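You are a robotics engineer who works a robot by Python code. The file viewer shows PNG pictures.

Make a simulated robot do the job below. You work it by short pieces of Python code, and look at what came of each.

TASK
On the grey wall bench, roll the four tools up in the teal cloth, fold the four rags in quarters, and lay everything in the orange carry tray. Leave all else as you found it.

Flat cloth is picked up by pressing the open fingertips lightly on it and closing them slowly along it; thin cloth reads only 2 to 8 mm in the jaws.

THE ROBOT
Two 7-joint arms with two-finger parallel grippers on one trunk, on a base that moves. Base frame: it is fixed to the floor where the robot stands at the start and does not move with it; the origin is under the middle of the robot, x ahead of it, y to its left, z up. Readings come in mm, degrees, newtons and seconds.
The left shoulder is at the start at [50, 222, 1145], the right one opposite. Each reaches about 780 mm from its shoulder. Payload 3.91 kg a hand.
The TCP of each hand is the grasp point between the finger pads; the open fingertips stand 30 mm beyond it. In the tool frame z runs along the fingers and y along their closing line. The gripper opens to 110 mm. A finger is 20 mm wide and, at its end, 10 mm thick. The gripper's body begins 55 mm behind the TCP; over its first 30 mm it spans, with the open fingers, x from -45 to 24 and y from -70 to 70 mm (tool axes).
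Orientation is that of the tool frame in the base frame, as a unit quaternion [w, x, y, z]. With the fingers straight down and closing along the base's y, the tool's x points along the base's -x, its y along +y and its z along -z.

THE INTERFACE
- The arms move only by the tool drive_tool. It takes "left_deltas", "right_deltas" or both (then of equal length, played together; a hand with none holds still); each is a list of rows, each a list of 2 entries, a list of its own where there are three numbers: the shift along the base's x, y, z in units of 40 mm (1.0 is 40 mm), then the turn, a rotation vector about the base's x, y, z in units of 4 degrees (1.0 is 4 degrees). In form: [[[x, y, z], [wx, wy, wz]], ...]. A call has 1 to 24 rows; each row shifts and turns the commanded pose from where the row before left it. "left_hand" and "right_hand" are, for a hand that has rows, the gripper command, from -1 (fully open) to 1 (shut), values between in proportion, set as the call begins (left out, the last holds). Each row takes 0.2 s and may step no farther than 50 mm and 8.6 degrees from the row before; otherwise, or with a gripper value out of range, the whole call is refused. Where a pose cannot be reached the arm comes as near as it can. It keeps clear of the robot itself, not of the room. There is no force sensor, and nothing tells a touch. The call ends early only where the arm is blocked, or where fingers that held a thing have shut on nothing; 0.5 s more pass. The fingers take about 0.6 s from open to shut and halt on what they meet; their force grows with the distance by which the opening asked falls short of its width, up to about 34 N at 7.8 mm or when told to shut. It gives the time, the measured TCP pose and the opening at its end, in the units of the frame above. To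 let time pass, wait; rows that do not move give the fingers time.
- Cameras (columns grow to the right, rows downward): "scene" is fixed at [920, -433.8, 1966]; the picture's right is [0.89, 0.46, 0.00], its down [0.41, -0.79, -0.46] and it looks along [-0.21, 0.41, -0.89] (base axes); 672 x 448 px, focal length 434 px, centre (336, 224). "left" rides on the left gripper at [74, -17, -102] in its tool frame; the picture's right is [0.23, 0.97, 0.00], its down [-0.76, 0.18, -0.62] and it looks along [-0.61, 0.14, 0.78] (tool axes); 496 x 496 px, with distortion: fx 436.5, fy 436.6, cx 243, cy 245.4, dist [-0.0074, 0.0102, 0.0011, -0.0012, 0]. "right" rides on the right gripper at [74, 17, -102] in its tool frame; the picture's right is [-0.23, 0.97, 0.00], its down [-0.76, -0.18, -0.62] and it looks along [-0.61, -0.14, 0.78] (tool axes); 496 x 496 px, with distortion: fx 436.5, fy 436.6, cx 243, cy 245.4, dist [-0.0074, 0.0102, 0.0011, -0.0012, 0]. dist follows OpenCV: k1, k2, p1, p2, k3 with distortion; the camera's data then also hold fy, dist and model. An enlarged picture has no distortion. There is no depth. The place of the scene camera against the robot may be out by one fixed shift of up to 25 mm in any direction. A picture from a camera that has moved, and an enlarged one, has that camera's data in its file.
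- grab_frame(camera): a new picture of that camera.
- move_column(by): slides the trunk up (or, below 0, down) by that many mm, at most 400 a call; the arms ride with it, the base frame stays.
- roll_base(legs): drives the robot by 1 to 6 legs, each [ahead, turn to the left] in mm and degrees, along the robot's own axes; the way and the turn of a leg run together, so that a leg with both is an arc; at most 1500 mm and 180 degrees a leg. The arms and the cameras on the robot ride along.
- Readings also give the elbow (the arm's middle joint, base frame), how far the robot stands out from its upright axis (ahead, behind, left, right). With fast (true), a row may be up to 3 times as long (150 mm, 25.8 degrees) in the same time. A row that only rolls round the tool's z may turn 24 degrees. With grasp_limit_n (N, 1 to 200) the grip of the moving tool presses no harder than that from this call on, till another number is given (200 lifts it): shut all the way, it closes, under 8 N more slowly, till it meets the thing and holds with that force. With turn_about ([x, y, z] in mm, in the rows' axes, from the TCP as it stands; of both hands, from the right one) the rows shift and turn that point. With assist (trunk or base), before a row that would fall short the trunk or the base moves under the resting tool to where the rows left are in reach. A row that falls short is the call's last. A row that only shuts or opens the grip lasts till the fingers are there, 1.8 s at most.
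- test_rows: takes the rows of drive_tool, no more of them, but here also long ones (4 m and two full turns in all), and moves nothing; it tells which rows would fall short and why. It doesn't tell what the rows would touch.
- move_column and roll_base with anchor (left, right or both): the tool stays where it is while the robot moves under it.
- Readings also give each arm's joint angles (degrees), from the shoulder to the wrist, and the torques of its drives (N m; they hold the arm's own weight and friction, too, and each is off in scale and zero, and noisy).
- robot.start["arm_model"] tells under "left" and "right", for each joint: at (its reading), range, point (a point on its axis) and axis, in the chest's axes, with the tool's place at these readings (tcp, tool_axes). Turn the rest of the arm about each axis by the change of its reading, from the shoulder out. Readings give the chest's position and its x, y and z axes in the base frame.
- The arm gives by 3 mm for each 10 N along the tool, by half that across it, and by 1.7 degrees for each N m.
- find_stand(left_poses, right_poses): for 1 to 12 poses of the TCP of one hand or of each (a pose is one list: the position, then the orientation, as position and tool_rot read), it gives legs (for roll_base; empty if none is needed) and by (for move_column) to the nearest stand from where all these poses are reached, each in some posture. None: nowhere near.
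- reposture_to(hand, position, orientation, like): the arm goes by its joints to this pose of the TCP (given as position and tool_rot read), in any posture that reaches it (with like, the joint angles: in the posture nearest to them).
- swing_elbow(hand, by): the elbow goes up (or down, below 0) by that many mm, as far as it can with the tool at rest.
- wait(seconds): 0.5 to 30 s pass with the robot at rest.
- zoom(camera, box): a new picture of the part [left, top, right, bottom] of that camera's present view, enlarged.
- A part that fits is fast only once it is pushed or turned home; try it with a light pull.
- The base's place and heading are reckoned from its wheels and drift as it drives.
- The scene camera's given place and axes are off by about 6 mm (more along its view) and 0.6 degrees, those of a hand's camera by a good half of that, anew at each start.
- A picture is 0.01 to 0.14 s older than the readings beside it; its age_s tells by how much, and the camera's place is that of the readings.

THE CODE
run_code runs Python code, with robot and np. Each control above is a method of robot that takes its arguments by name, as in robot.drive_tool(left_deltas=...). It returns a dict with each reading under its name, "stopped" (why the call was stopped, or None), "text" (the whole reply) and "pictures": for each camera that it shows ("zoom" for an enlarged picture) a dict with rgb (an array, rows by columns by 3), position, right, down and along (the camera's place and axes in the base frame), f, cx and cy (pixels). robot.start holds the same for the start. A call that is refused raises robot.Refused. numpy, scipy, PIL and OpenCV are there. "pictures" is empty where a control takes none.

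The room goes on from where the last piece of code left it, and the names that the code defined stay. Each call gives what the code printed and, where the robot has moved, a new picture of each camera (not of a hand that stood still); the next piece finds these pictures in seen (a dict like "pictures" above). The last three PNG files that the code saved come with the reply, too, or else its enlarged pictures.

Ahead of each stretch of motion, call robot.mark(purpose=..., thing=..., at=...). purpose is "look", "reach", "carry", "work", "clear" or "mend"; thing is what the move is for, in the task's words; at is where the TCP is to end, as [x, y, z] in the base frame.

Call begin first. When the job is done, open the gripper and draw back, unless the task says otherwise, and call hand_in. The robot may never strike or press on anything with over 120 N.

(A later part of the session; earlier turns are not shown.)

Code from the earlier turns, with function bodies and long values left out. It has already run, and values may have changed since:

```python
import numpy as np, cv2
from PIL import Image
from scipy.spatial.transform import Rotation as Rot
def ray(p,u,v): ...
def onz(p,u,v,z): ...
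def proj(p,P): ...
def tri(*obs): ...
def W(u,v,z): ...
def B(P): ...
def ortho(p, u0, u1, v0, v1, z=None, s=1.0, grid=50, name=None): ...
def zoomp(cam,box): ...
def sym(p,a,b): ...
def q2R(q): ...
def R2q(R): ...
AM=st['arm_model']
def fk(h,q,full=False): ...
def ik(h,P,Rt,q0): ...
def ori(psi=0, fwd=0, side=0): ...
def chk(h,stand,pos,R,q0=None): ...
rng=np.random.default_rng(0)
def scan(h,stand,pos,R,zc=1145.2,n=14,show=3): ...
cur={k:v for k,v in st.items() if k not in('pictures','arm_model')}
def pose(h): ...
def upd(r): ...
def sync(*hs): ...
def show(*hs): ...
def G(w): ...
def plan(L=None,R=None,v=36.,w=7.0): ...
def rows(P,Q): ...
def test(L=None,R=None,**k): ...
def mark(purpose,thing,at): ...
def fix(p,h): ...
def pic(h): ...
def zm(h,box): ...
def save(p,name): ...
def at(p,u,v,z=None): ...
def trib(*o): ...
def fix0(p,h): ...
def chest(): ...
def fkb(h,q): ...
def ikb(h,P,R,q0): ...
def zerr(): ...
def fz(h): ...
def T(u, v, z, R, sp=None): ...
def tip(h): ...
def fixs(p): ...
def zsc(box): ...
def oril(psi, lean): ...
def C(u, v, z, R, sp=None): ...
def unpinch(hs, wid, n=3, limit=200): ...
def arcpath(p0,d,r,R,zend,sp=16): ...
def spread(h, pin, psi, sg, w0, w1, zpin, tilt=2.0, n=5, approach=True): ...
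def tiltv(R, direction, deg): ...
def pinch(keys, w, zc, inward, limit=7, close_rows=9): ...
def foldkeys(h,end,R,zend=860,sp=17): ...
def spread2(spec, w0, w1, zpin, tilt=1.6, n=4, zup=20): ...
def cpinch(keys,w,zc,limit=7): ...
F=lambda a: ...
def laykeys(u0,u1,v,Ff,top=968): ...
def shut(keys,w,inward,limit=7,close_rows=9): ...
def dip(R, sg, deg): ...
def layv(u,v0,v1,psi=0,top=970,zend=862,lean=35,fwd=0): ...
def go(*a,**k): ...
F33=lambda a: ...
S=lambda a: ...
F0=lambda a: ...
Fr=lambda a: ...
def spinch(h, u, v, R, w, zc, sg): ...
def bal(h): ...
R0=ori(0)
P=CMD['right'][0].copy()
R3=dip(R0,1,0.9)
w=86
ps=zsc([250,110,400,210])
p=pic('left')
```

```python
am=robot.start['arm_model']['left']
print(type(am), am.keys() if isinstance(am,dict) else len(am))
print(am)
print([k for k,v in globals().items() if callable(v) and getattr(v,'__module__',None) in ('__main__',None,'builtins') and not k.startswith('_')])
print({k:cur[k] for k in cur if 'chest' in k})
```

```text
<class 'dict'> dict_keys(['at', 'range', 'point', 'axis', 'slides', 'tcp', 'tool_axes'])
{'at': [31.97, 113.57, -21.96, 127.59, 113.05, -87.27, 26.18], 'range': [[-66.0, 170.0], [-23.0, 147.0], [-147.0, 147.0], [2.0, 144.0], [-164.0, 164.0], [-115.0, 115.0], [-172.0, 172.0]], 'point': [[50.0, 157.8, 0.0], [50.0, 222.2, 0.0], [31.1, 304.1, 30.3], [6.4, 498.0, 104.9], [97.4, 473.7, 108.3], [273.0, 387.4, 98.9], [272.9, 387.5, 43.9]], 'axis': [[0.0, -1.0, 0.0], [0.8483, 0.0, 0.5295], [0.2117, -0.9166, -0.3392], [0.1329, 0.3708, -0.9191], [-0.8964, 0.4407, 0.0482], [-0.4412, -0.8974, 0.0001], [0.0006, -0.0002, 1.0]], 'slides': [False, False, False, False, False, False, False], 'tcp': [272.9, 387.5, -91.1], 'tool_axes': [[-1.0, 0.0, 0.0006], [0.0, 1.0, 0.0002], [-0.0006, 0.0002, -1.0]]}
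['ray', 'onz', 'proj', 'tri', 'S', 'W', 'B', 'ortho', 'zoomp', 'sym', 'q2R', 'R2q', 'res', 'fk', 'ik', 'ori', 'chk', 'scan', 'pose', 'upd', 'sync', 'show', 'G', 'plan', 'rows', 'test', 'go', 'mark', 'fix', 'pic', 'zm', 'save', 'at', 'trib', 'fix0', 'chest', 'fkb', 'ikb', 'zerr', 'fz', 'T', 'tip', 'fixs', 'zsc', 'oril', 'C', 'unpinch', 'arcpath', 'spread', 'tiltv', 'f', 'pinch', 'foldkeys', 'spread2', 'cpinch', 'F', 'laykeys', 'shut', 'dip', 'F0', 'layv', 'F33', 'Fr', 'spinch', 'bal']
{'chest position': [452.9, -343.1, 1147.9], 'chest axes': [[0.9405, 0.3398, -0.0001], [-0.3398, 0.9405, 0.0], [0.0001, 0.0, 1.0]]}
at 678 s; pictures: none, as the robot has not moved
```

```python
rgL=np.array(AM['left']['range'])
def best(h,P,R,n=10,flip=False):
    rg=np.array(AM[h]['range']);out=[];sg=1 if h=='left' else -1
    for i in range(n):
        q0=np.array([rng.uniform(-50,100),rng.uniform(10,120),rng.uniform(-100,30),rng.uniform(60,130),sg*rng.uniform(0,140),-sg*rng.uniform(40,100),rng.uniform(-150,150)])
        q,e,ea,el=ikb(h,P,R,q0)
        if e<1 and ea<0.5 and (flip or sg*q[5]<0): out.append((np.min(np.minimum(q-rg[:,0],rg[:,1]-q)),q,fkb(h,q)[2][3]))
    out.sort(key=lambda a:-a[0]);return out
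for psi in (-90,90):
  for a in (50,65,80):
    for v in (-60,0,50,120):
        R=ori(psi,a);P=T(432,v,850,R)[0]
        o=best('left',P,R)
        print(psi,a,v,len(o),[(round(m),q.round().astype(int).tolist(),el.round().astype(int).tolist()) for m,q,el in o[:2]])
```

```text
-90 50 -60 6 [(10, [32, 125, -133, 134, -100, -50, 70], [265, -2, 1274]), (10, [8, 116, -119, 134, -93, -66, 68], [334, 20, 1260])]
-90 50 0 1 [(8, [-58, 116, -72, 123, -83, -93, 82], [459, 20, 1203])]
-90 50 50 4 [(25, [22, 122, -120, 113, -108, -56, 96], [297, 8, 1275]), (18, [42, 129, -127, 113, -123, -43, 104], [232, -15, 1271])]
-90 50 120 6 [(26, [29, 120, -121, 97, -118, -56, 112], [286, 12, 1258]), (26, [29, 120, -121, 97, -119, -56, 112], [285, 12, 1258])]
-90 65 -60 3 [(18, [-36, 99, -86, 124, -92, -97, 65], [378, 42, 1171]), (2, [-46, -20, 78, 124, 104, -75, -170], [157, -338, 945])]
-90 65 0 7 [(23, [-11, 103, -107, 114, -94, -92, 78], [363, 39, 1197]), (21, [14, 106, -126, 114, -99, -85, 79], [332, 35, 1212])]
-90 65 50 3 [(6, [-41, 1, 83, 105, 103, -79, -166], [168, -230, 920]), (5, [54, 124, -142, 105, -120, -62, 97], [225, -1, 1227])]
-90 65 120 5 [(23, [-11, 101, -106, 89, -93, -92, 102], [361, 40, 1189]), (17, [-41, 101, -83, 89, -87, -98, 102], [386, 41, 1174])]
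-90 80 -60 5 [(8, [-52, 89, -67, 113, -98, -107, 64], [344, 42, 1126]), (8, [-24, 89, -95, 113, -98, -107, 64], [347, 42, 1124])]
-90 80 0 3 [(8, [7, 92, -125, 104, -95, -107, 77], [349, 43, 1141]), (0, [-3, -5, 115, 104, 89, -115, -172], [332, -261, 851])]
-90 80 50 2 [(7, [-10, 92, -108, 95, -91, -108, 87], [352, 43, 1142]), (6, [-26, 92, -93, 95, -91, -109, 87], [355, 43, 1141])]
-90 80 120 3 [(7, [11, 90, -130, 79, -86, -108, 102], [350, 42, 1132]), (6, [-32, 90, -87, 79, -86, -109, 102], [350, 42, 1131])]
90 50 -60 6 [(10, [45, 133, -137, 134, -108, -38, -106], [211, -29, 1273]), (7, [-48, -16, 77, 134, 89, -77, 27], [144, -320, 951])]
90 50 0 2 [(17, [-35, -6, 87, 123, 84, -90, 28], [187, -264, 904]), (17, [-31, -6, 91, 123, 82, -95, 27], [207, -265, 891])]
90 50 50 5 [(27, [15, 120, -117, 113, -105, -60, -86], [316, 12, 1273]), (24, [-42, 4, 83, 113, 89, -83, 27], [163, -213, 927])]
90 50 120 7 [(24, [-42, 17, 84, 97, 91, -83, 24], [175, -150, 938]), (1, [-65, 114, -71, 97, -81, -95, -75], [455, 25, 1185])]
90 65 -60 4 [(6, [-56, -17, 68, 124, 110, -65, 7], [122, -324, 980]), (6, [-60, -15, 65, 124, 113, -61, 5], [110, -316, 995])]
90 65 0 4 [(21, [-20, 103, -100, 114, -93, -94, -102], [372, 39, 1193]), (16, [-42, 103, -81, 114, -90, -99, -102], [393, 39, 1180])]
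90 65 50 2 [(24, [-7, 104, -110, 105, -95, -91, -92], [359, 38, 1202]), (2, [-64, 8, 65, 105, 127, -56, 2], [100, -197, 1012])]
90 65 120 2 [(19, [-27, 101, -93, 89, -89, -96, -78], [375, 41, 1181]), (0, [81, 71, 136, 89, -69, -115, -74], [442, 30, 1120])]
90 80 -60 5 [(8, [-33, 89, -86, 113, -98, -107, -116], [346, 42, 1124]), (8, [-26, 89, -94, 113, -98, -107, -116], [347, 42, 1124])]
90 80 0 6 [(13, [-36, -10, 83, 104, 115, -82, 1], [186, -287, 907]), (7, [-3, 92, -116, 104, -95, -108, -103], [350, 43, 1140])]
90 80 50 6 [(22, [-24, -1, 95, 95, 104, -93, 5], [236, -238, 877]), (19, [-47, 2, 73, 95, 127, -72, -5], [147, -225, 940])]
90 80 120 4 [(19, [-47, 16, 73, 79, 132, -74, -7], [159, -156, 950]), (6, [-15, 90, -104, 79, -86, -109, -78], [350, 42, 1131])]
at 678 s; pictures: none, as the robot has not moved
```

```python
def oy(psi,a,yaw=0): return Rot.from_euler('z',yaw,degrees=True).as_matrix()@ori(psi,a)
for a in (50,65,80):
    for v in (-40,40,120):
        print(a,v,end=' ')
        test(L=[T(560,v,900,ori(0,0),40),T(520,v,900,ori(90,0),40),T(430,v,900,ori(90,a*0.6),40),T(415,v,860,ori(90,a),40),T(432,v,850,ori(90,a),40)])
```

```text
50 -40 34 rows: left hand would fall short: row 21 (row 21: joint 2, 4 at its end (1 is at the shoulder); short by 21.0 mm and 6.0 degrees; another posture of the arm reaches the last pose; with assist the robot looks for a place from which the rows are in reach)
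50 40 34 rows: left hand would fall short: row 22, 23, 24 (row 22: joint 2, 5 at its end (1 is at the shoulder); short by 5.0 mm and 2.0 degrees; another posture of the arm reaches the last pose; with assist the robot looks for a place from which the rows are in reach)
50 120 34 rows: every row is in reach
65 -40 36 rows: every row is in reach
65 40 36 rows: left hand would fall short: row 21, 22, 23, 24 (row 21: joint 2, 5 at its end (1 is at the shoulder); short by 18.0 mm and 7.0 degrees; another posture of the arm reaches the last pose; with assist the robot looks for a place from which the rows are in reach)
65 120 36 rows: left hand would fall short: row 23, 24 (row 23: joint 2, 5 at its end (1 is at the shoulder); short by 7.0 mm and 4.0 degrees; another posture of the arm reaches the last pose; with assist the robot looks for a place from which the rows are in reach)
80 -40 38 rows: left hand would fall short: row 20, 21, 22, 23, 24 (row 20: joint 2, 4 at its end (1 is at the shoulder); short by 32.0 mm and 14.0 degrees; another posture of the arm reaches the last pose; with assist the robot looks for a place from which the rows are in reach)
80 40 38 rows: left hand would fall short: row 20, 21, 22, 23, 24 (row 20: joint 2, 5 at its end (1 is at the shoulder); short by 13.0 mm and 5.0 degrees; another posture of the arm reaches the last pose; with assist the robot looks for a place from which the rows are in reach)
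80 120 38 rows: left hand would fall short: row 22, 23, 24 (row 22: joint 2, 5 at its end (1 is at the shoulder); short by 25.0 mm and 14.0 degrees; another posture of the arm reaches the last pose; with assist the robot looks for a place from which the rows are in reach)
at 678 s; pictures: scene
```

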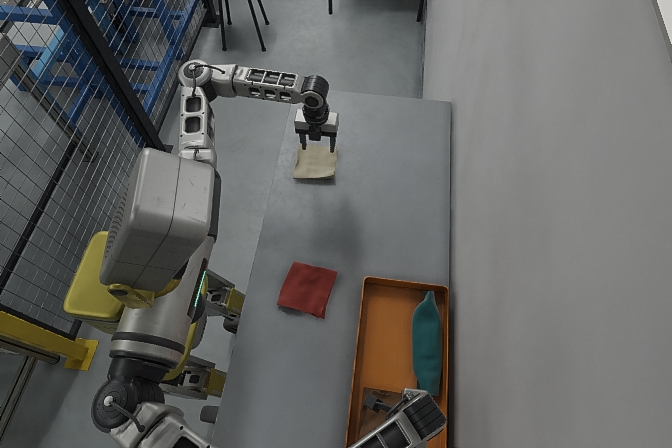

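```python
keysL=[T(560,62,900,ori(-35),30),T(558,68,868,ori(-30),15),T(558,68,852,ori(-30),5),T(545,68,852,ori(-50),8),T(488,62,852,ori(-124),8),T(488,62,930,ori(-124),20)]
test(L=keysL)
# low-elbow solutions
def lowsol(P,R,q0=[-35,3,88,103,105,-80,8]):
    return ikb('left',P,R,q0)
for a in (60,65,70,75):
  for v in (30,62,100):
    for tp in ((385,v,880),(432,v,853)):
        R=ori(90,a);q,e,ea,_=lowsol(T(*tp,R)[0],R)
        print(a,tp,q.round().astype(int).tolist(),round(e,1),fkb('left',q)[2][3].round())
print(cur['stands out'],cur['trunk travel left (down, up)'])
s=fixs(robot.grab_frame(camera='scene')['pictures']['scene'])
for px in ((85,355),(10,318),(145,145),(205,15)): print(px,at(s,px,0) if False else B(onz(s,px,0)).round())
```

```text
31 rows: every row is in reach
60 (385, 30, 880) [-46, -3, 91, 111, 105, -86, 18] 0.2 [ 146. -250.  939.]
60 (432, 30, 853) [-41, -2, 84, 112, 98, -80, 19] 0.1 [ 165. -245.  921.]
60 (385, 62, 880) [-45, 3, 91, 104, 105, -86, 17] 0.1 [ 148. -219.  940.]
60 (432, 62, 853) [-41, 4, 84, 106, 99, -81, 19] 0.1 [ 168. -214.  923.]
60 (385, 100, 880) [-45, 10, 91, 96, 105, -86, 16] 0.2 [ 153. -182.  945.]
60 (432, 100, 853) [-40, 11, 84, 97, 99, -81, 17] 0.1 [ 174. -178.  927.]
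65 (385, 30, 880) [-43, -4, 91, 108, 108, -87, 14] 0.1 [ 154. -254.  931.]
65 (432, 30, 853) [-39, -3, 85, 109, 102, -81, 15] 0.0 [ 174. -251.  914.]
65 (385, 62, 880) [-43, 2, 91, 102, 108, -87, 14] 0.1 [ 155. -222.  932.]
65 (432, 62, 853) [-38, 3, 85, 103, 102, -82, 14] 0.0 [ 176. -219.  915.]
65 (385, 100, 880) [-43, 10, 91, 93, 108, -87, 12] 0.2 [ 160. -185.  937.]
65 (432, 100, 853) [-38, 10, 85, 94, 103, -82, 13] 0.0 [ 181. -183.  919.]
70 (385, 30, 880) [-41, -4, 92, 105, 111, -88, 11] 0.1 [ 162. -257.  924.]
70 (432, 30, 853) [-37, -4, 86, 106, 105, -82, 11] 0.0 [ 183. -255.  907.]
70 (385, 62, 880) [-41, 2, 92, 99, 111, -88, 10] 0.1 [ 163. -225.  925.]
70 (432, 62, 853) [-36, 2, 86, 100, 105, -83, 10] 0.0 [ 184. -223.  908.]
70 (385, 100, 880) [-41, 9, 92, 90, 111, -88, 9] 0.0 [ 167. -187.  930.]
70 (432, 100, 853) [-36, 9, 86, 91, 106, -83, 9] 0.1 [ 189. -186.  913.]
75 (385, 30, 880) [-39, -4, 92, 102, 114, -89, 8] 0.1 [ 170. -258.  917.]
75 (432, 30, 853) [-34, -4, 86, 103, 109, -84, 7] 0.0 [ 191. -257.  901.]
75 (385, 62, 880) [-39, 2, 92, 95, 114, -89, 7] 0.1 [ 170. -226.  918.]
75 (432, 62, 853) [-34, 2, 87, 96, 109, -84, 7] 0.0 [ 193. -225.  902.]
75 (385, 100, 880) [-39, 9, 92, 87, 114, -89, 6] 0.0 [ 175. -188.  923.]
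75 (432, 100, 853) [-34, 9, 87, 88, 109, -85, 6] 0.0 [ 197. -188.  906.]
[600.0, 290.0, 610.0, 410.0] [-390.0, 93.0]
Traceback (most recent call last):
  File "code251", line 13, in <module>
    for px in ((85,355),(10,318),(145,145),(205,15)): print(px,at(s,px,0) if False else B(onz(s,px,0)).round())
                                                                                          ~~~^^^^^^^^
TypeError: onz() missing 1 required positional argument: 'z'
at 678 s; pictures: scene
```

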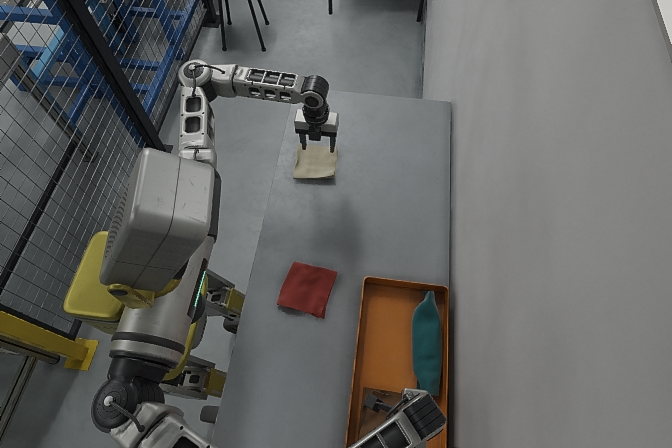

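```python
show()
for px in ((85,355),(10,318),(150,150),(205,15)): print(px,B(onz(s,px[0],px[1],0)).round())
R=ori(-124);qa,e,ea,_=ikb('left',T(488,62,930,R)[0],R,cur['left_joint angles']);print(qa.round(),e)
R=ori(90,65);qb,e,ea,_=lowsol(T(385,62,885,R)[0],R);print(qb.round(),e)
for t in np.linspace(0,1,11):
    P_,R_,pts=fkb('left',qa+(qb-qa)*t);print(round(t,1),(P_+30*R_[:,2]).round(),R_[:,2].round(2),pts[3].round(),pts[5].round())
```

```text
left uvz [575.4  30.1 989.8] cmd-err [ 0.4  0.1 -0.2] ang 0.4 grip 69.6 q [74, 109, -72, 112, 96, -90, -86] el [ 287.   33. 1175.]
right uvz [ 862.4 -655.3  965.4] cmd-err [ 0.4 -0.3  0.4] ang 0.3 grip 85.9 q [100, 27, -106, 69, -78, 82, -141] el [ 627. -820. 1188.]
t 678.1 robot [ 308.3 -476.9] -0.1 chest z 1147.9 stopped None
(85, 355) [-423. -503.    0.]
(10, 318) [-829. -390.    0.]
(150, 150) [-502.  612.   -0.]
(205, 15) [-500. 1752.    0.]
[  75.  125.  -83.  116.   95.  -82. -133.] 0.002777388199459243
[-44.   3.  92. 102. 108. -87.  14.] 0.10385807509177292
0.0 [488.  62. 930.] [ 0.  0. -1.] [ 2.090e+02 -1.000e+00  1.189e+03] [ 488.   62. 1150.]
0.1 [575.  35. 961.] [ 0.06  0.04 -1.  ] [ 274.   26. 1200.] [ 562.   26. 1181.]
0.2 [648. -27. 973.] [ 0.14 -0.04 -0.99] [ 336.   40. 1184.] [ 618.  -18. 1191.]
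0.3 [697. -99. 980.] [ 0.2  -0.21 -0.96] [ 384.   42. 1145.] [ 653.  -52. 1190.]
0.4 [ 723. -159.  988.] [ 0.25 -0.43 -0.87] [ 412.   33. 1090.] [ 669.  -64. 1179.]
0.5 [ 734. -186.  998.] [ 0.31 -0.63 -0.71] [ 414.   13. 1029.] [ 667.  -47. 1155.]
0.6 [ 732. -172.  998.] [ 0.41 -0.75 -0.52] [390. -17. 971.] [ 641.   -8. 1113.]
0.7 [ 709. -122.  978.] [ 0.57 -0.74 -0.35] [344. -57. 926.] [ 583.   41. 1056.]
0.8 [649. -51. 939.] [ 0.76 -0.6  -0.26] [ 282. -105.  902.] [482.  81. 997.]
0.9 [540.  18. 898.] [ 0.9  -0.34 -0.29] [ 215. -160.  904.] [343.  92. 963.]
1.0 [385.  62. 885.] [ 0.91  0.   -0.42] [ 154. -222.  933.] [186.  62. 978.]
at 678 s; pictures: none, as the robot has not moved
```

```python
import io,contextlib
def ok(L=None,R=None):
    with contextlib.redirect_stdout(io.StringIO()): r=test(L=L,R=R)
    t=r['text']
    if 'every row' in t: return 'OK'
    return t[t.find('('):t.find('degrees')].replace('(1 is at the shoulder)','').replace(' at its end','')
for psi in (-90,90):
  for v in (80,130,180):
    for a in (45,55):
        pre=[T(540,v,900,ori(0),40),T(488,v,900,ori(psi),40)] if psi>0 else [T(488,v,900,ori(psi),40)]
        print(psi,v,a,ok(L=pre+[T(420,v,895,ori(psi,a*0.7),30),T(400,v,865,ori(psi,a),20),T(415,v,840,ori(psi,a),10),T(432,v,853,ori(psi,a),10)]))
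```

```text
-90 80 45 (row 9: joint 2, 7 ; short by 20.0 mm and 6.0 
-90 80 55 (row 9: joint 2, 7 ; short by 15.0 mm and 7.0 
-90 130 45 (row 11: joint 2, 7 ; short by 15.0 mm and 4.0 
-90 130 55 (row 11: joint 2, 7 ; short by 19.0 mm and 7.0 
-90 180 45 OK
-90 180 55 (row 13: joint 2, 7 ; short by 15.0 mm and 5.0 
90 80 45 (row 20: joint 2, 5 ; short by 4.0 mm and 1.0 
90 80 55 (row 20: joint 2, 5 ; short by 8.0 mm and 4.0 
90 130 45 OK
90 130 55 (row 21: joint 2, 5 ; short by 9.0 mm and 3.0 
90 180 45 OK
90 180 55 OK
at 678 s; pictures: scene
```

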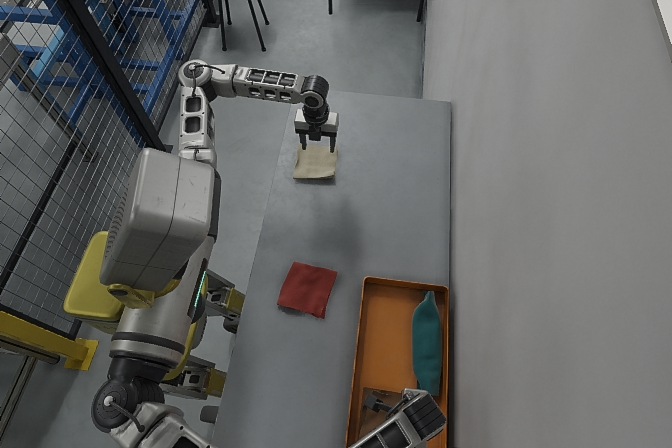

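```python
def edgekeys(psi,v,a):
    return [T(420,v,895,ori(psi,a*0.7),30),T(400,v,865,ori(psi,a),20),T(420,v,840,ori(psi,a),10),T(432,v,853,ori(psi,a),10)]
def liftkeys(psi,v,a):
    return [T(445,v,915,ori(psi,a*0.7),20),T(500,v,990,ori(psi,10),25),T(700,-100,1020,ori(0),36)]
for v in (180,210,240):
  for a in (45,50,55,60):
    pre=[T(558,68,870,ori(4),40),T(488,v,870,ori(-90),40)]
    print(v,a,ok(L=pre+edgekeys(-90,v,a)+liftkeys(-90,v,a)))
print('lay +v',ok(L=[T(700,-100,1020,ori(0),36),T(812,-590,1015,ori(0),36)]+layv(812,-590,-470,zend=866)))
print('lay -v',ok(L=[T(700,-100,1020,ori(0),36),T(812,-325,1015,ori(0),36)]+layv(812,-325,-430,zend=866)+[T(812,-460,890,ori(0,0,35))]))
```

```text
180 45 OK
180 50 (row 14: joint 2, 7 ; short by 4.0 mm and 1.0 
180 55 (row 14: joint 2, 7 ; short by 15.0 mm and 5.0 
180 60 (row 14: joint 2, 7 ; short by 24.0 mm and 9.0 
210 45 OK
210 50 OK
210 55 OK
210 60 (row 15: joint 2, 7 ; short by 29.0 mm and 1.0 
240 45 OK
240 50 OK
240 55 (row 14: joint 7 ; short by 7.0 mm and 2.0 
240 60 (row 14: joint 7 ; short by 13.0 mm and 5.0 
lay +v (row 15: the arm would meet the other arm; short by 17.0 mm and 0.0 
lay -v (row 24: the arm would meet the other arm; short by 16.0 mm and 0.0
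at 678 s; pictures: scene
```

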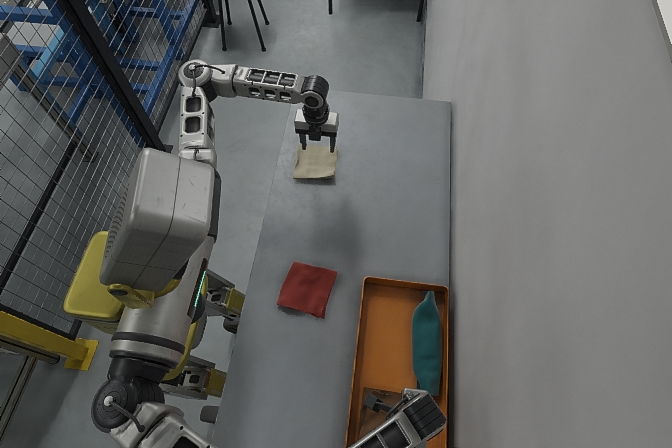

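```python
mark('reach','beige rag',(558,68,882))
Rs=ori(4)
go(L=[T(560,64,890,ori(-8),30),T(558,68,864,Rs,12),T(558,68,852,Rs,5)],R=[T(680,-830,1000,ori(0),36),T(650,-850,1000,ori(0),36),(None,None)],gl=50,gr=86,w=8.2,grasp_limit_n=200)
print(bal('left'),tip('left'))
p=pic('left');ortho(p,440,680,-60,190,z=855,s=3,name='c.png');
```

```text
left uvz [558.7  68.2 884.4] cmd-err [0.7 0.2 2.4] ang 0.2 grip 50.4 q [68, 108, -90, 105, 91, -69, 1] el [ 291.   34. 1178.]
right uvz [ 649.9 -850.8 1029.9] cmd-err [-0.1 -0.8 -0.1] ang 0.5 grip 85.9 q [119, 84, -107, 118, -82, 99, -146] el [ 403. -994. 1170.]
t 681.4 robot [ 308.3 -476.9] -0.1 chest z 1151.2 stopped None
(0.11, 2.4, 854.4) [558.7  68.3 854.4]
at 681 s; pictures: scene, right, left, c.png
```

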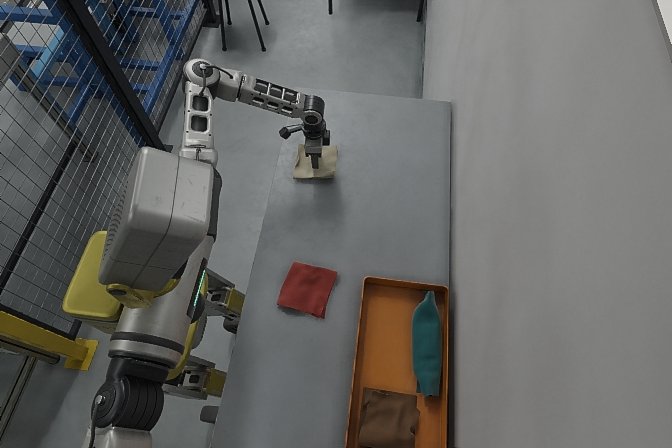

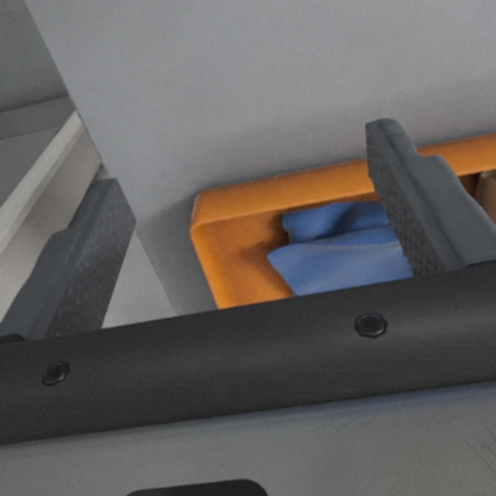

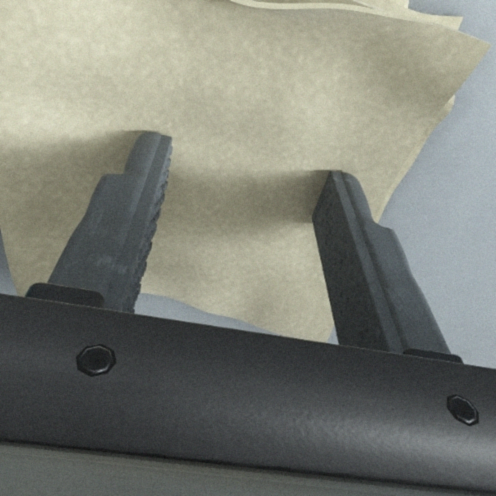

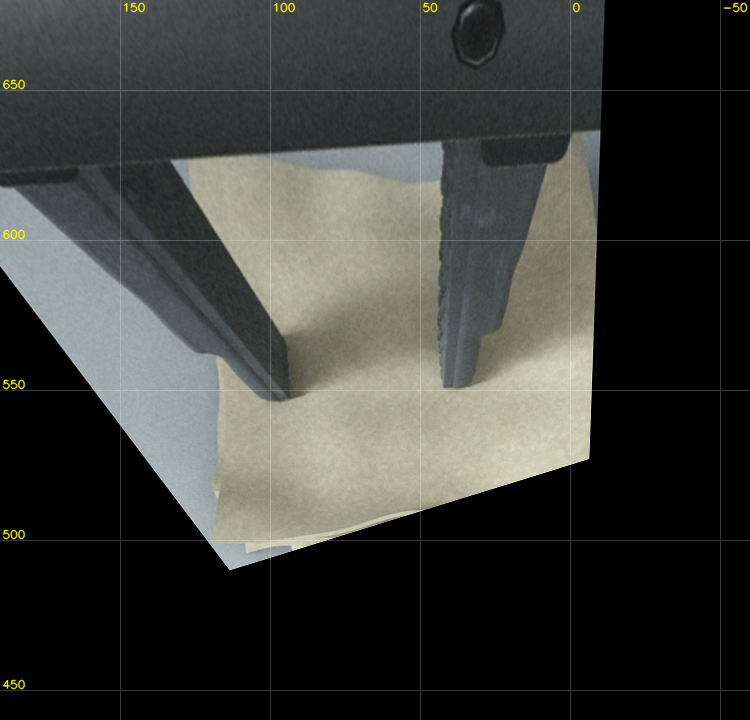

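```python
mark('carry','beige rag',(488,210,882))
go(L=[T(556,74,852,ori(-1),5),T(545,130,852,ori(-43),10)],gl=50,w=6,quiet=True)
print(bal('left'),tip('left'))
p=pic('left');ortho(p,420,680,0,260,z=855,s=3,name='c.png');
ps=zsc([250,90,400,190]);ortho(ps,400,680,0,280,z=853,s=3,name='a.png');
```

```text
(0.52, 2.4, 854.4) [545.7 129.8 854.4]
at 684 s; pictures: scene, left, c.png, a.png
```

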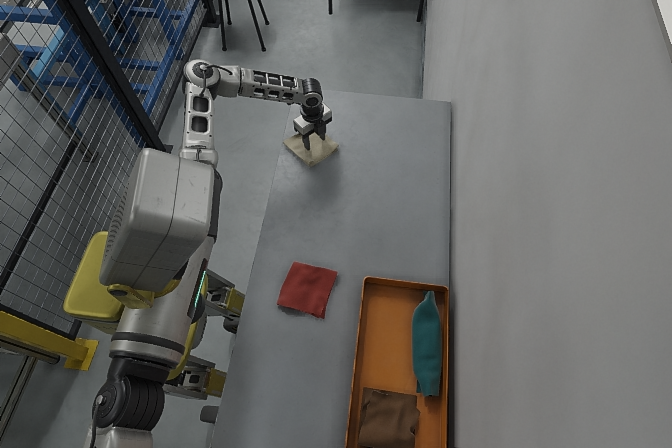

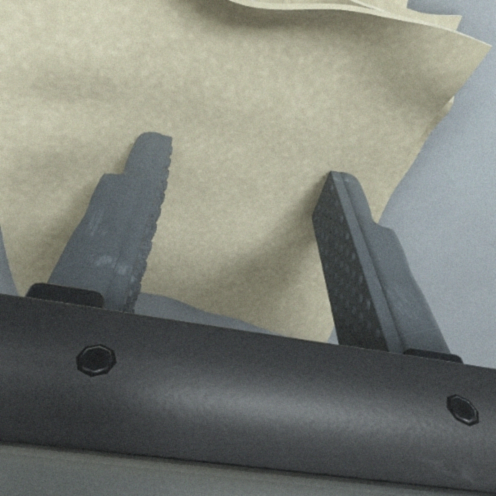

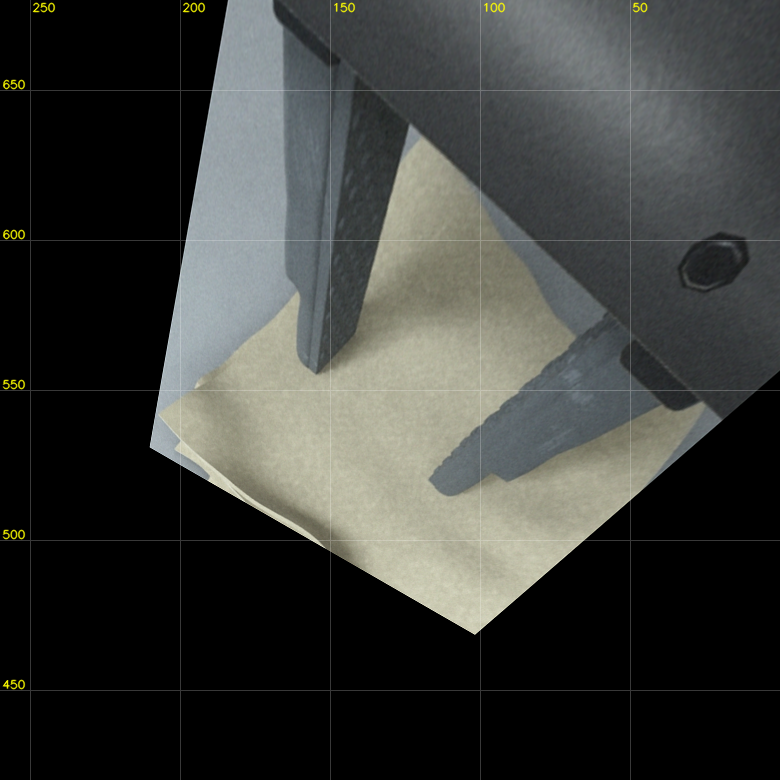

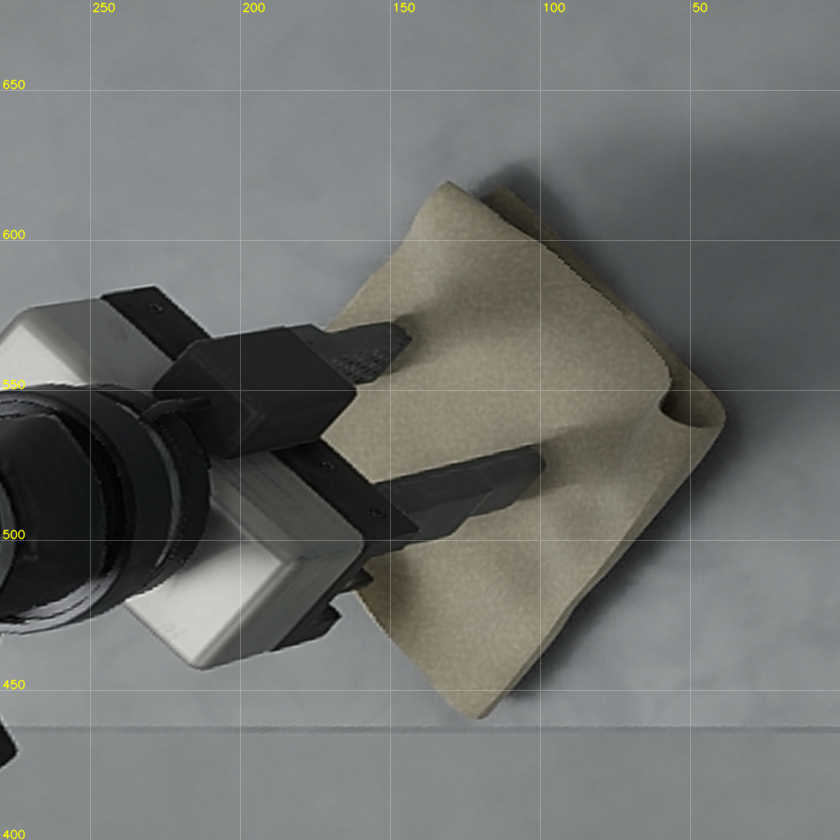

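```python
go(L=[T(518,198,852,ori(-90),12),T(484,210,852,ori(-90),8)],gl=50,w=6,quiet=True)
print(bal('left'),tip('left'));show('left')
p=pic('left');ortho(p,360,600,100,320,z=853,s=3,name='c.png');
ps=zsc([240,80,360,160]);ortho(ps,360,600,100,320,z=853,s=3,name='a.png');
```

```text
(0.36, 2.4, 854.4) [485.1 209.6 854.4]
left uvz [484.9 209.7 884.4] cmd-err [ 0.9 -0.3  2.4] ang 0.5 grip 49.7 q [69, 110, -95, 75, 104, -68, -128] el [ 282.   32. 1176.]
t 686.7 robot [ 308.3 -476.9] -0.1 chest z 1148.3 stopped None
at 687 s; pictures: scene, left, c.png, a.png
```

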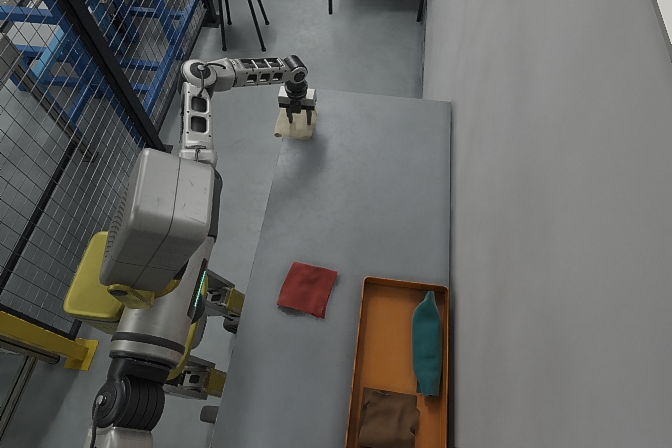

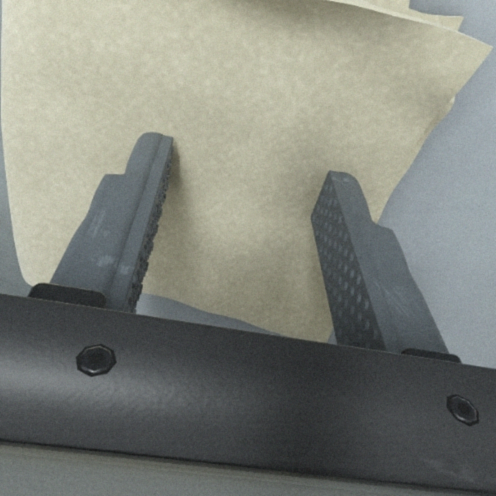

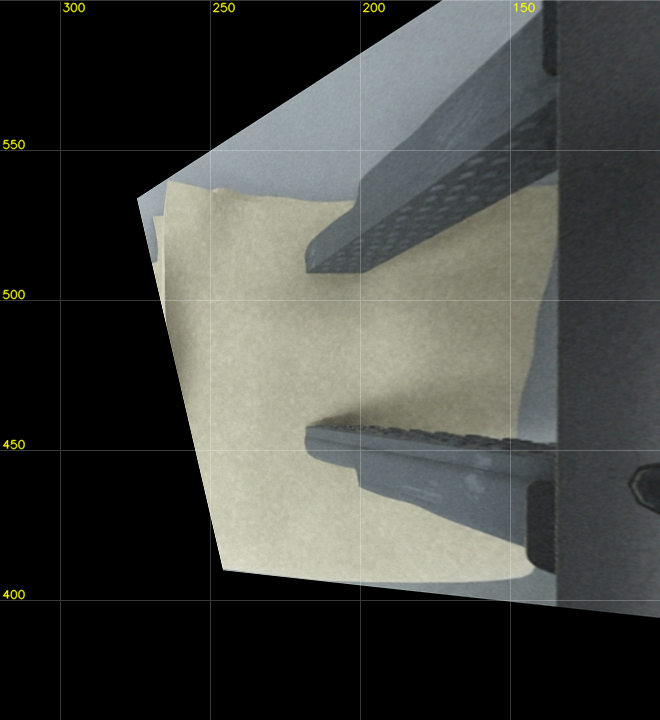

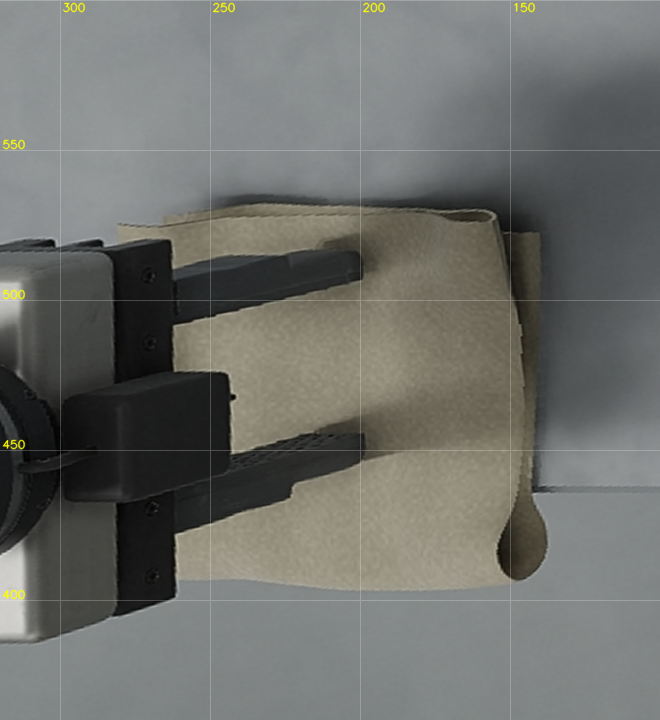

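```python
mark('reach','beige rag',(408,207,872))
a=52;Rg=ori(-90,a);vg=207
k1=[T(484,210,875,ori(-90,0),12)]
k2=[T(468,209,905,ori(-90,10),20),T(420,vg,905,ori(-90,38),24),T(403,vg,875,Rg,18),T(431,vg,853,Rg,10)]
print(ok(L=k1+k2+liftkeys(-90,vg,a)))
go(L=k1,gl=50,quiet=True)
go(L=k2,gl=70)
print(tip('left'))
p=pic('left');ortho(p,360,600,100,320,z=853,s=3,name='c.png');
ps=zsc([240,80,360,160]);ortho(ps,360,600,100,320,z=853,s=3,name='a.png');
```

```text
OK
left uvz [407.9 206.2 871.9] cmd-err [ 0.6 -0.8  0.4] ang 0.3 grip 69.6 q [118, 143, -109, 71, 122, -67, -172] el [ 162.  -61. 1038.]
t 690.6 robot [ 308.3 -476.9] -0.1 chest z 1148.9 stopped None
[431.6 206.1 853.4]
at 691 s; pictures: scene, left, c.png, a.png
```

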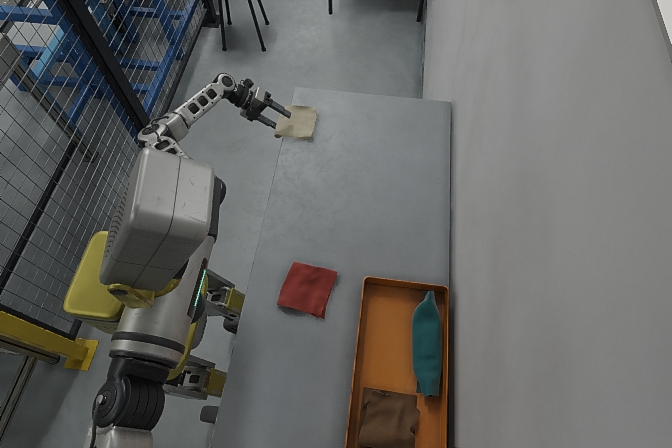

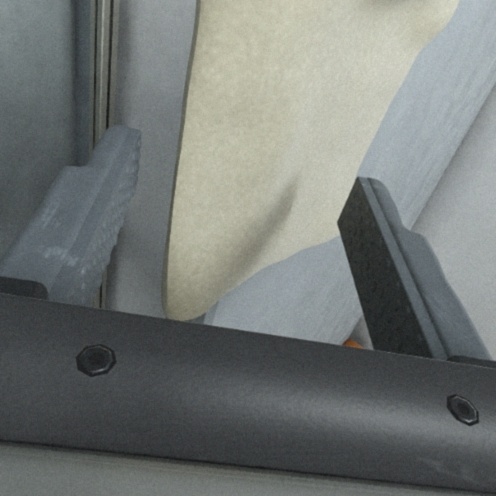

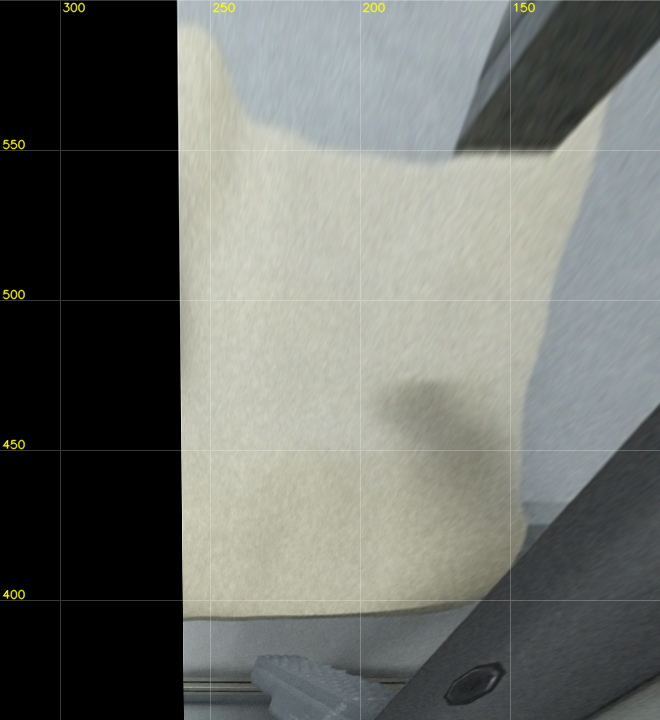

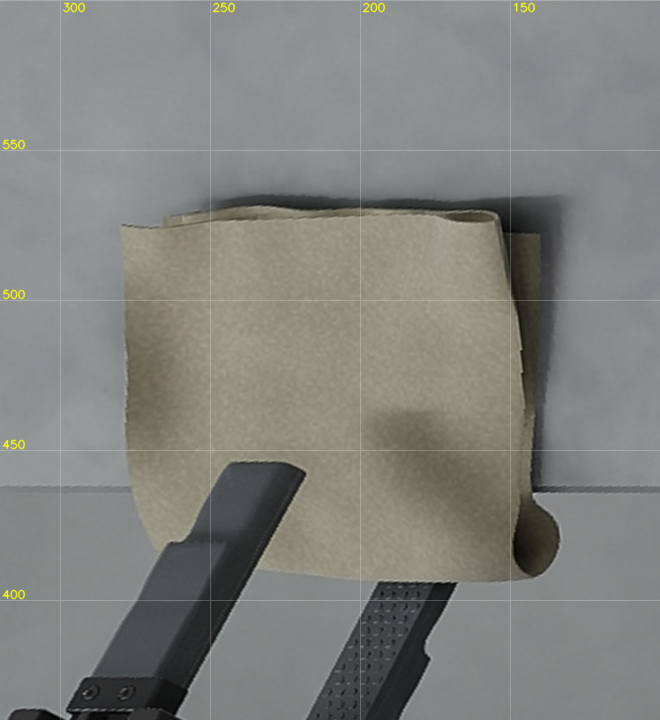

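```python
go(L=[T(436,vg,846.5,Rg,9)],gl=44,quiet=True);print(tip('left'),cur['left_grip_width'])
go(L=[T(432,vg,852.5,Rg,8)],gl=20,quiet=True);print(tip('left'),cur['left_grip_width'])
go(L=[T(431,vg,855,Rg,3)],gl=0,grasp_limit_n=20,quiet=True);print(tip('left'),cur['left_grip_width'])
ps=zsc([240,80,360,160]);ortho(ps,360,600,100,320,z=853,s=3,name='a.png');
```

```text
[436.3 206.7 846.6] 43.7
[432.3 206.1 852.4] 19.7
[431.  206.5 855.9] 7.7
at 693 s; pictures: scene, left, a.png
```

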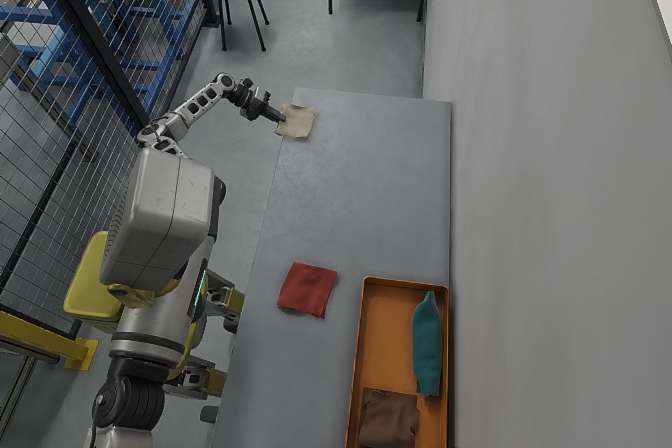

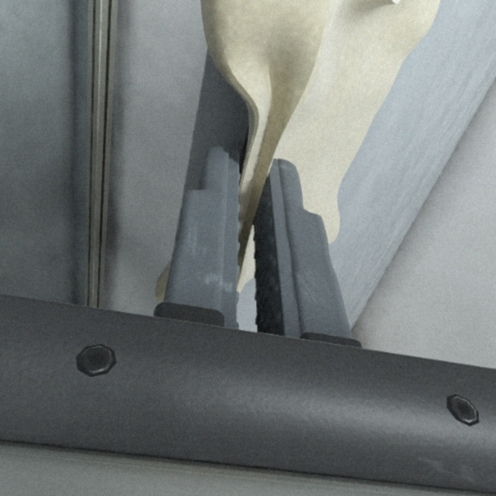

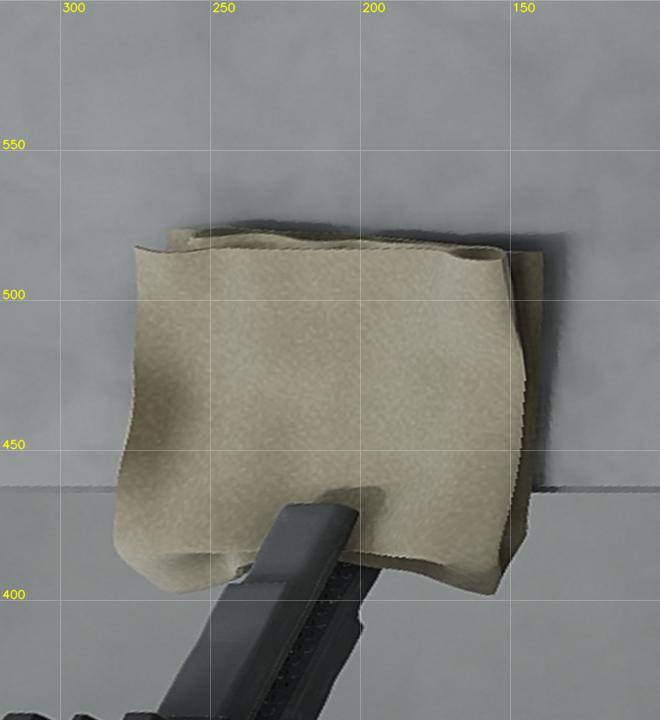

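```python
mark('carry','beige rag',(812,-470,895))
go(L=[T(434,vg,875,ori(-90,48),10),T(450,vg-5,925,ori(-90,34),16),T(505,vg-25,995,ori(-82,8),20),T(560,120,1015,ori(-60,0),24)],gl=0,grasp_limit_n=28,w=5)
print(cur['left_grip_width'])
ps=zsc([250,70,400,170]);Image.fromarray(ps['rgb']).save('a.png')
```

```text
left uvz [ 559.8  119.  1045.8] cmd-err [-0.2 -1.   0.8] ang 0.1 grip 6.7 q [62, 110, -56, 92, 100, -97, -74] el [ 287.   29. 1199.]
t 696.9 robot [ 308.3 -476.9] -0.1 chest z 1147.4 stopped None
6.7
at 697 s; pictures: scene, left, a.png
```

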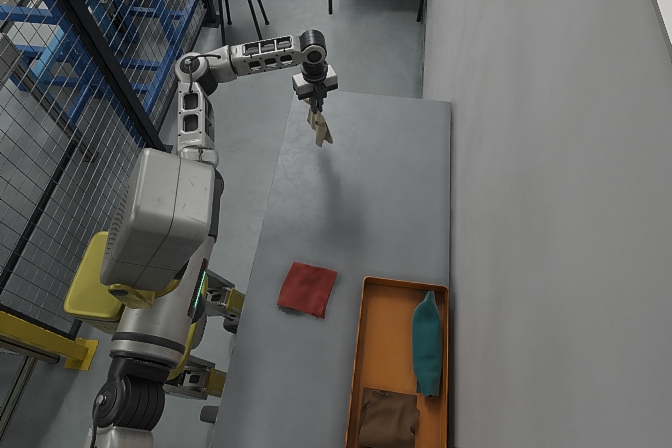

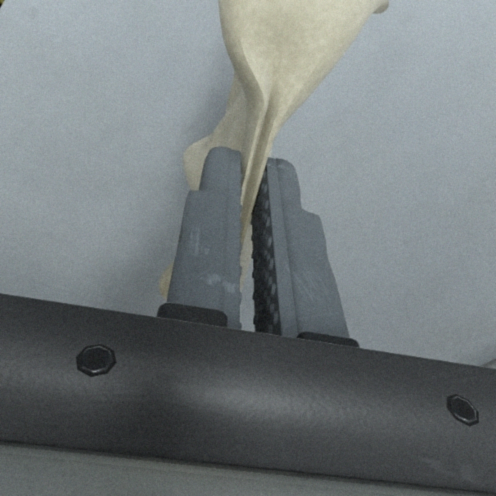

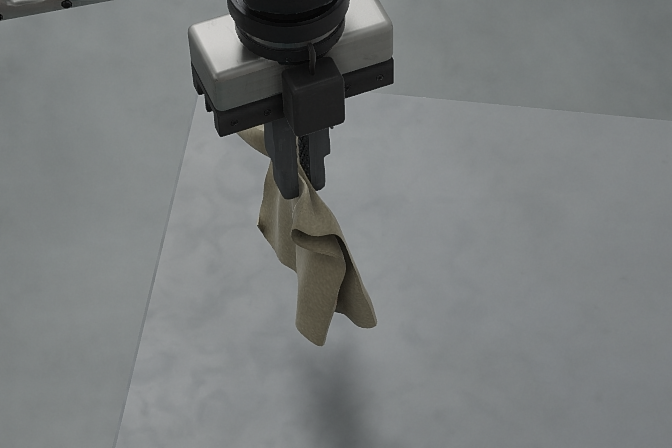

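```python
kk=[T(700,-150,1022,ori(-15),36),T(800,-420,1022,ori(0),36),T(812,-600,1005,ori(0),24)]
print(ok(L=kk+layv(812,-620,-470,zend=866)))
go(L=kk,gl=0,grasp_limit_n=28,w=6)
print(cur['left_grip_width'])
ps=zsc([335,330,485,430]);Image.fromarray(ps['rgb']).resize((1008,672),Image.BICUBIC).save('a.png')
pl=pic('left');pr=pic('right')
```

```text
OK
left uvz [ 811.5 -601.5 1035.2] cmd-err [-0.5 -1.5  0.2] ang 0.1 grip 6.2 q [97, -22, -81, 30, 88, -99, 53] el [ 625. -386. 1183.]
t 702.6 robot [ 308.3 -476.9] -0.1 chest z 1148.4 stopped None
6.2
at 704 s; pictures: scene, left, a.png
```

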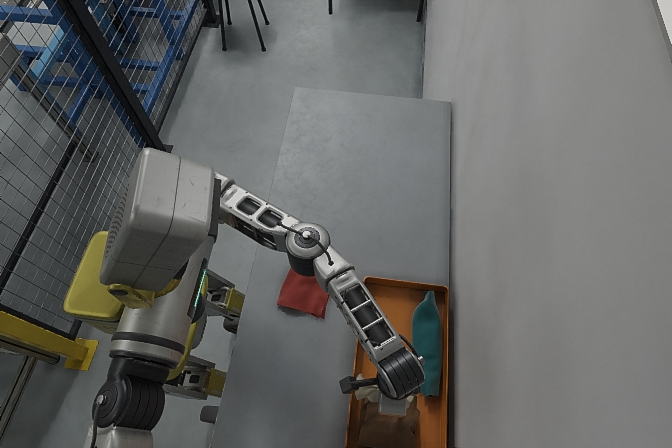

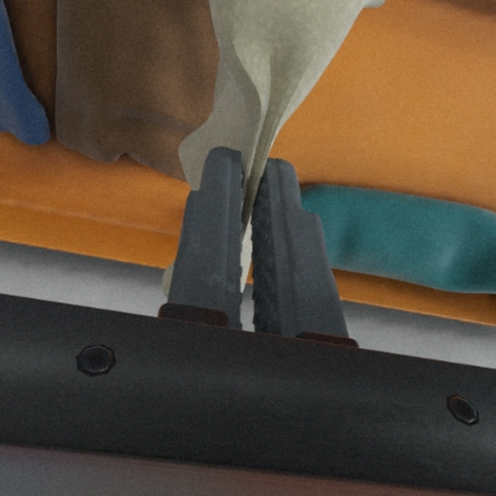

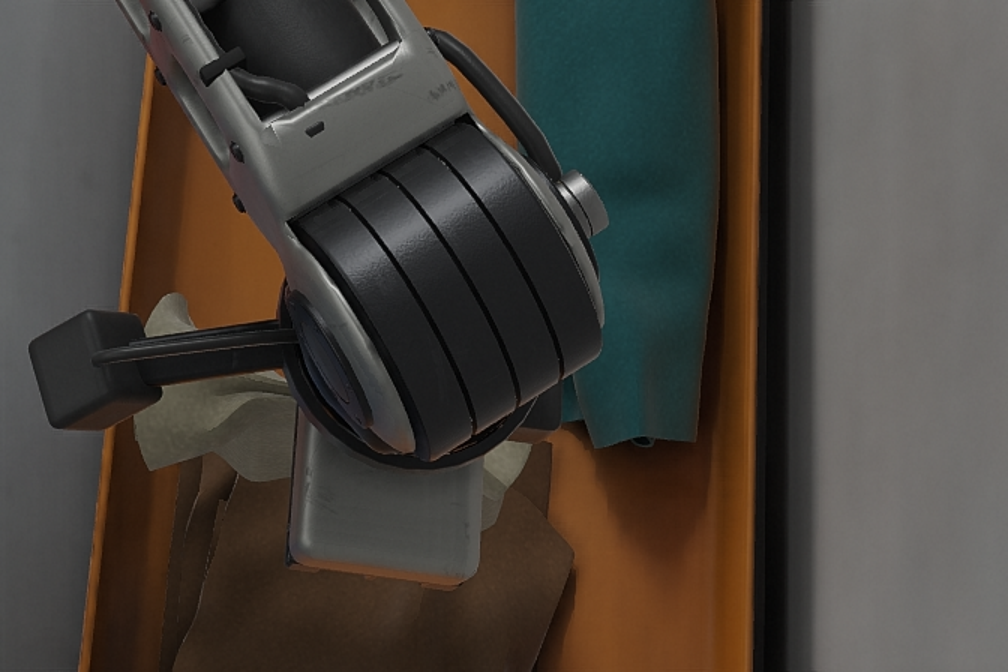

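```python
k=672/1008
for nm,px in dict(nearA=(150,468),nearB=(172,293),nearC=(135,420),far=(530,445),far2=(485,530),mid=(255,480)).items():
    print(nm,[at(ps,px[0]*k,px[1]*k,z).round().tolist() for z in (900,950,1020)])
for nm,px in dict(rim1=(135,200),rim2=(100,500)).items(): print(nm,at(ps,px[0]*k,px[1]*k,892).round())
for nm,px in dict(roll=(518,100),roll2=(562,415)).items(): print(nm,at(ps,px[0]*k,px[1]*k,865).round())
for nm,px in dict(c1=(180,150),c2=(165,275),c3=(383,2)).items(): print(nm,[at(pl,px[0],px[1],z).round().tolist() for z in (900,950,1020)])
print(tip('left'))
```

```text
nearA [[758.0, -615.0, 900.0], [756.0, -620.0, 950.0], [754.0, -626.0, 1020.0]]
nearB [[759.0, -557.0, 900.0], [757.0, -565.0, 950.0], [755.0, -575.0, 1020.0]]
nearC [[751.0, -600.0, 900.0], [750.0, -606.0, 950.0], [748.0, -613.0, 1020.0]]
far [[886.0, -591.0, 900.0], [878.0, -597.0, 950.0], [867.0, -605.0, 1020.0]]
far2 [[872.0, -619.0, 900.0], [865.0, -624.0, 950.0], [855.0, -630.0, 1020.0]]
mid [[794.0, -614.0, 900.0], [790.0, -619.0, 950.0], [785.0, -626.0, 1020.0]]
rim1 [ 743. -526.  892.]
rim2 [ 742. -626.  892.]
roll [ 881. -467.  865.]
roll2 [ 902. -575.  865.]
c1 [[860.0, -628.0, 900.0], [835.0, -626.0, 950.0], [798.0, -623.0, 1020.0]]
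c2 [[959.0, -625.0, 900.0], [912.0, -623.0, 950.0], [846.0, -621.0, 1020.0]]
c3 [[764.0, -545.0, 900.0], [759.0, -561.0, 950.0], [752.0, -583.0, 1020.0]]
[ 811.4 -601.5 1005.2]
at 704 s; pictures: none, as the robot has not moved
```

```python
mark('carry','beige rag',(812,-350,897))
print([at(s,x,y,892).round().tolist() for x,y in ((366,277),(408,281),(447,286))])
Sv=lambda a:ori(0,0,-a)
ka=[T(812,-590,966,Sv(8),14),T(812,-560,945,Sv(14),14),T(812,-530,932,Sv(18),14),T(812,-450,925,Sv(22),16),T(812,-420,916,Sv(22),14)]
kb=[T(812,-388,893,Sv(20),14),T(812,-360,868,Sv(15),10)]
print(ok(L=ka+kb))
go(L=ka,gl=0,grasp_limit_n=28)
ps=zsc([335,290,485,390]);Image.fromarray(ps['rgb']).resize((1008,672),Image.BICUBIC).save('a.png')
```

```text
[[748.0, -314.0, 892.0], [858.0, -310.0, 892.0], [959.0, -311.0, 892.0]]
OK
left uvz [ 812.2 -409.7  943.4] cmd-err [ 0.2 -0.9 -0.4] ang 0.2 grip 6.2 q [77, 30, -76, 84, 91, -79, 52] el [ 620. -124. 1092.]
t 708.4 robot [ 308.3 -476.9] -0.1 chest z 1148.5 stopped None
at 708 s; pictures: scene, left, a.png
```

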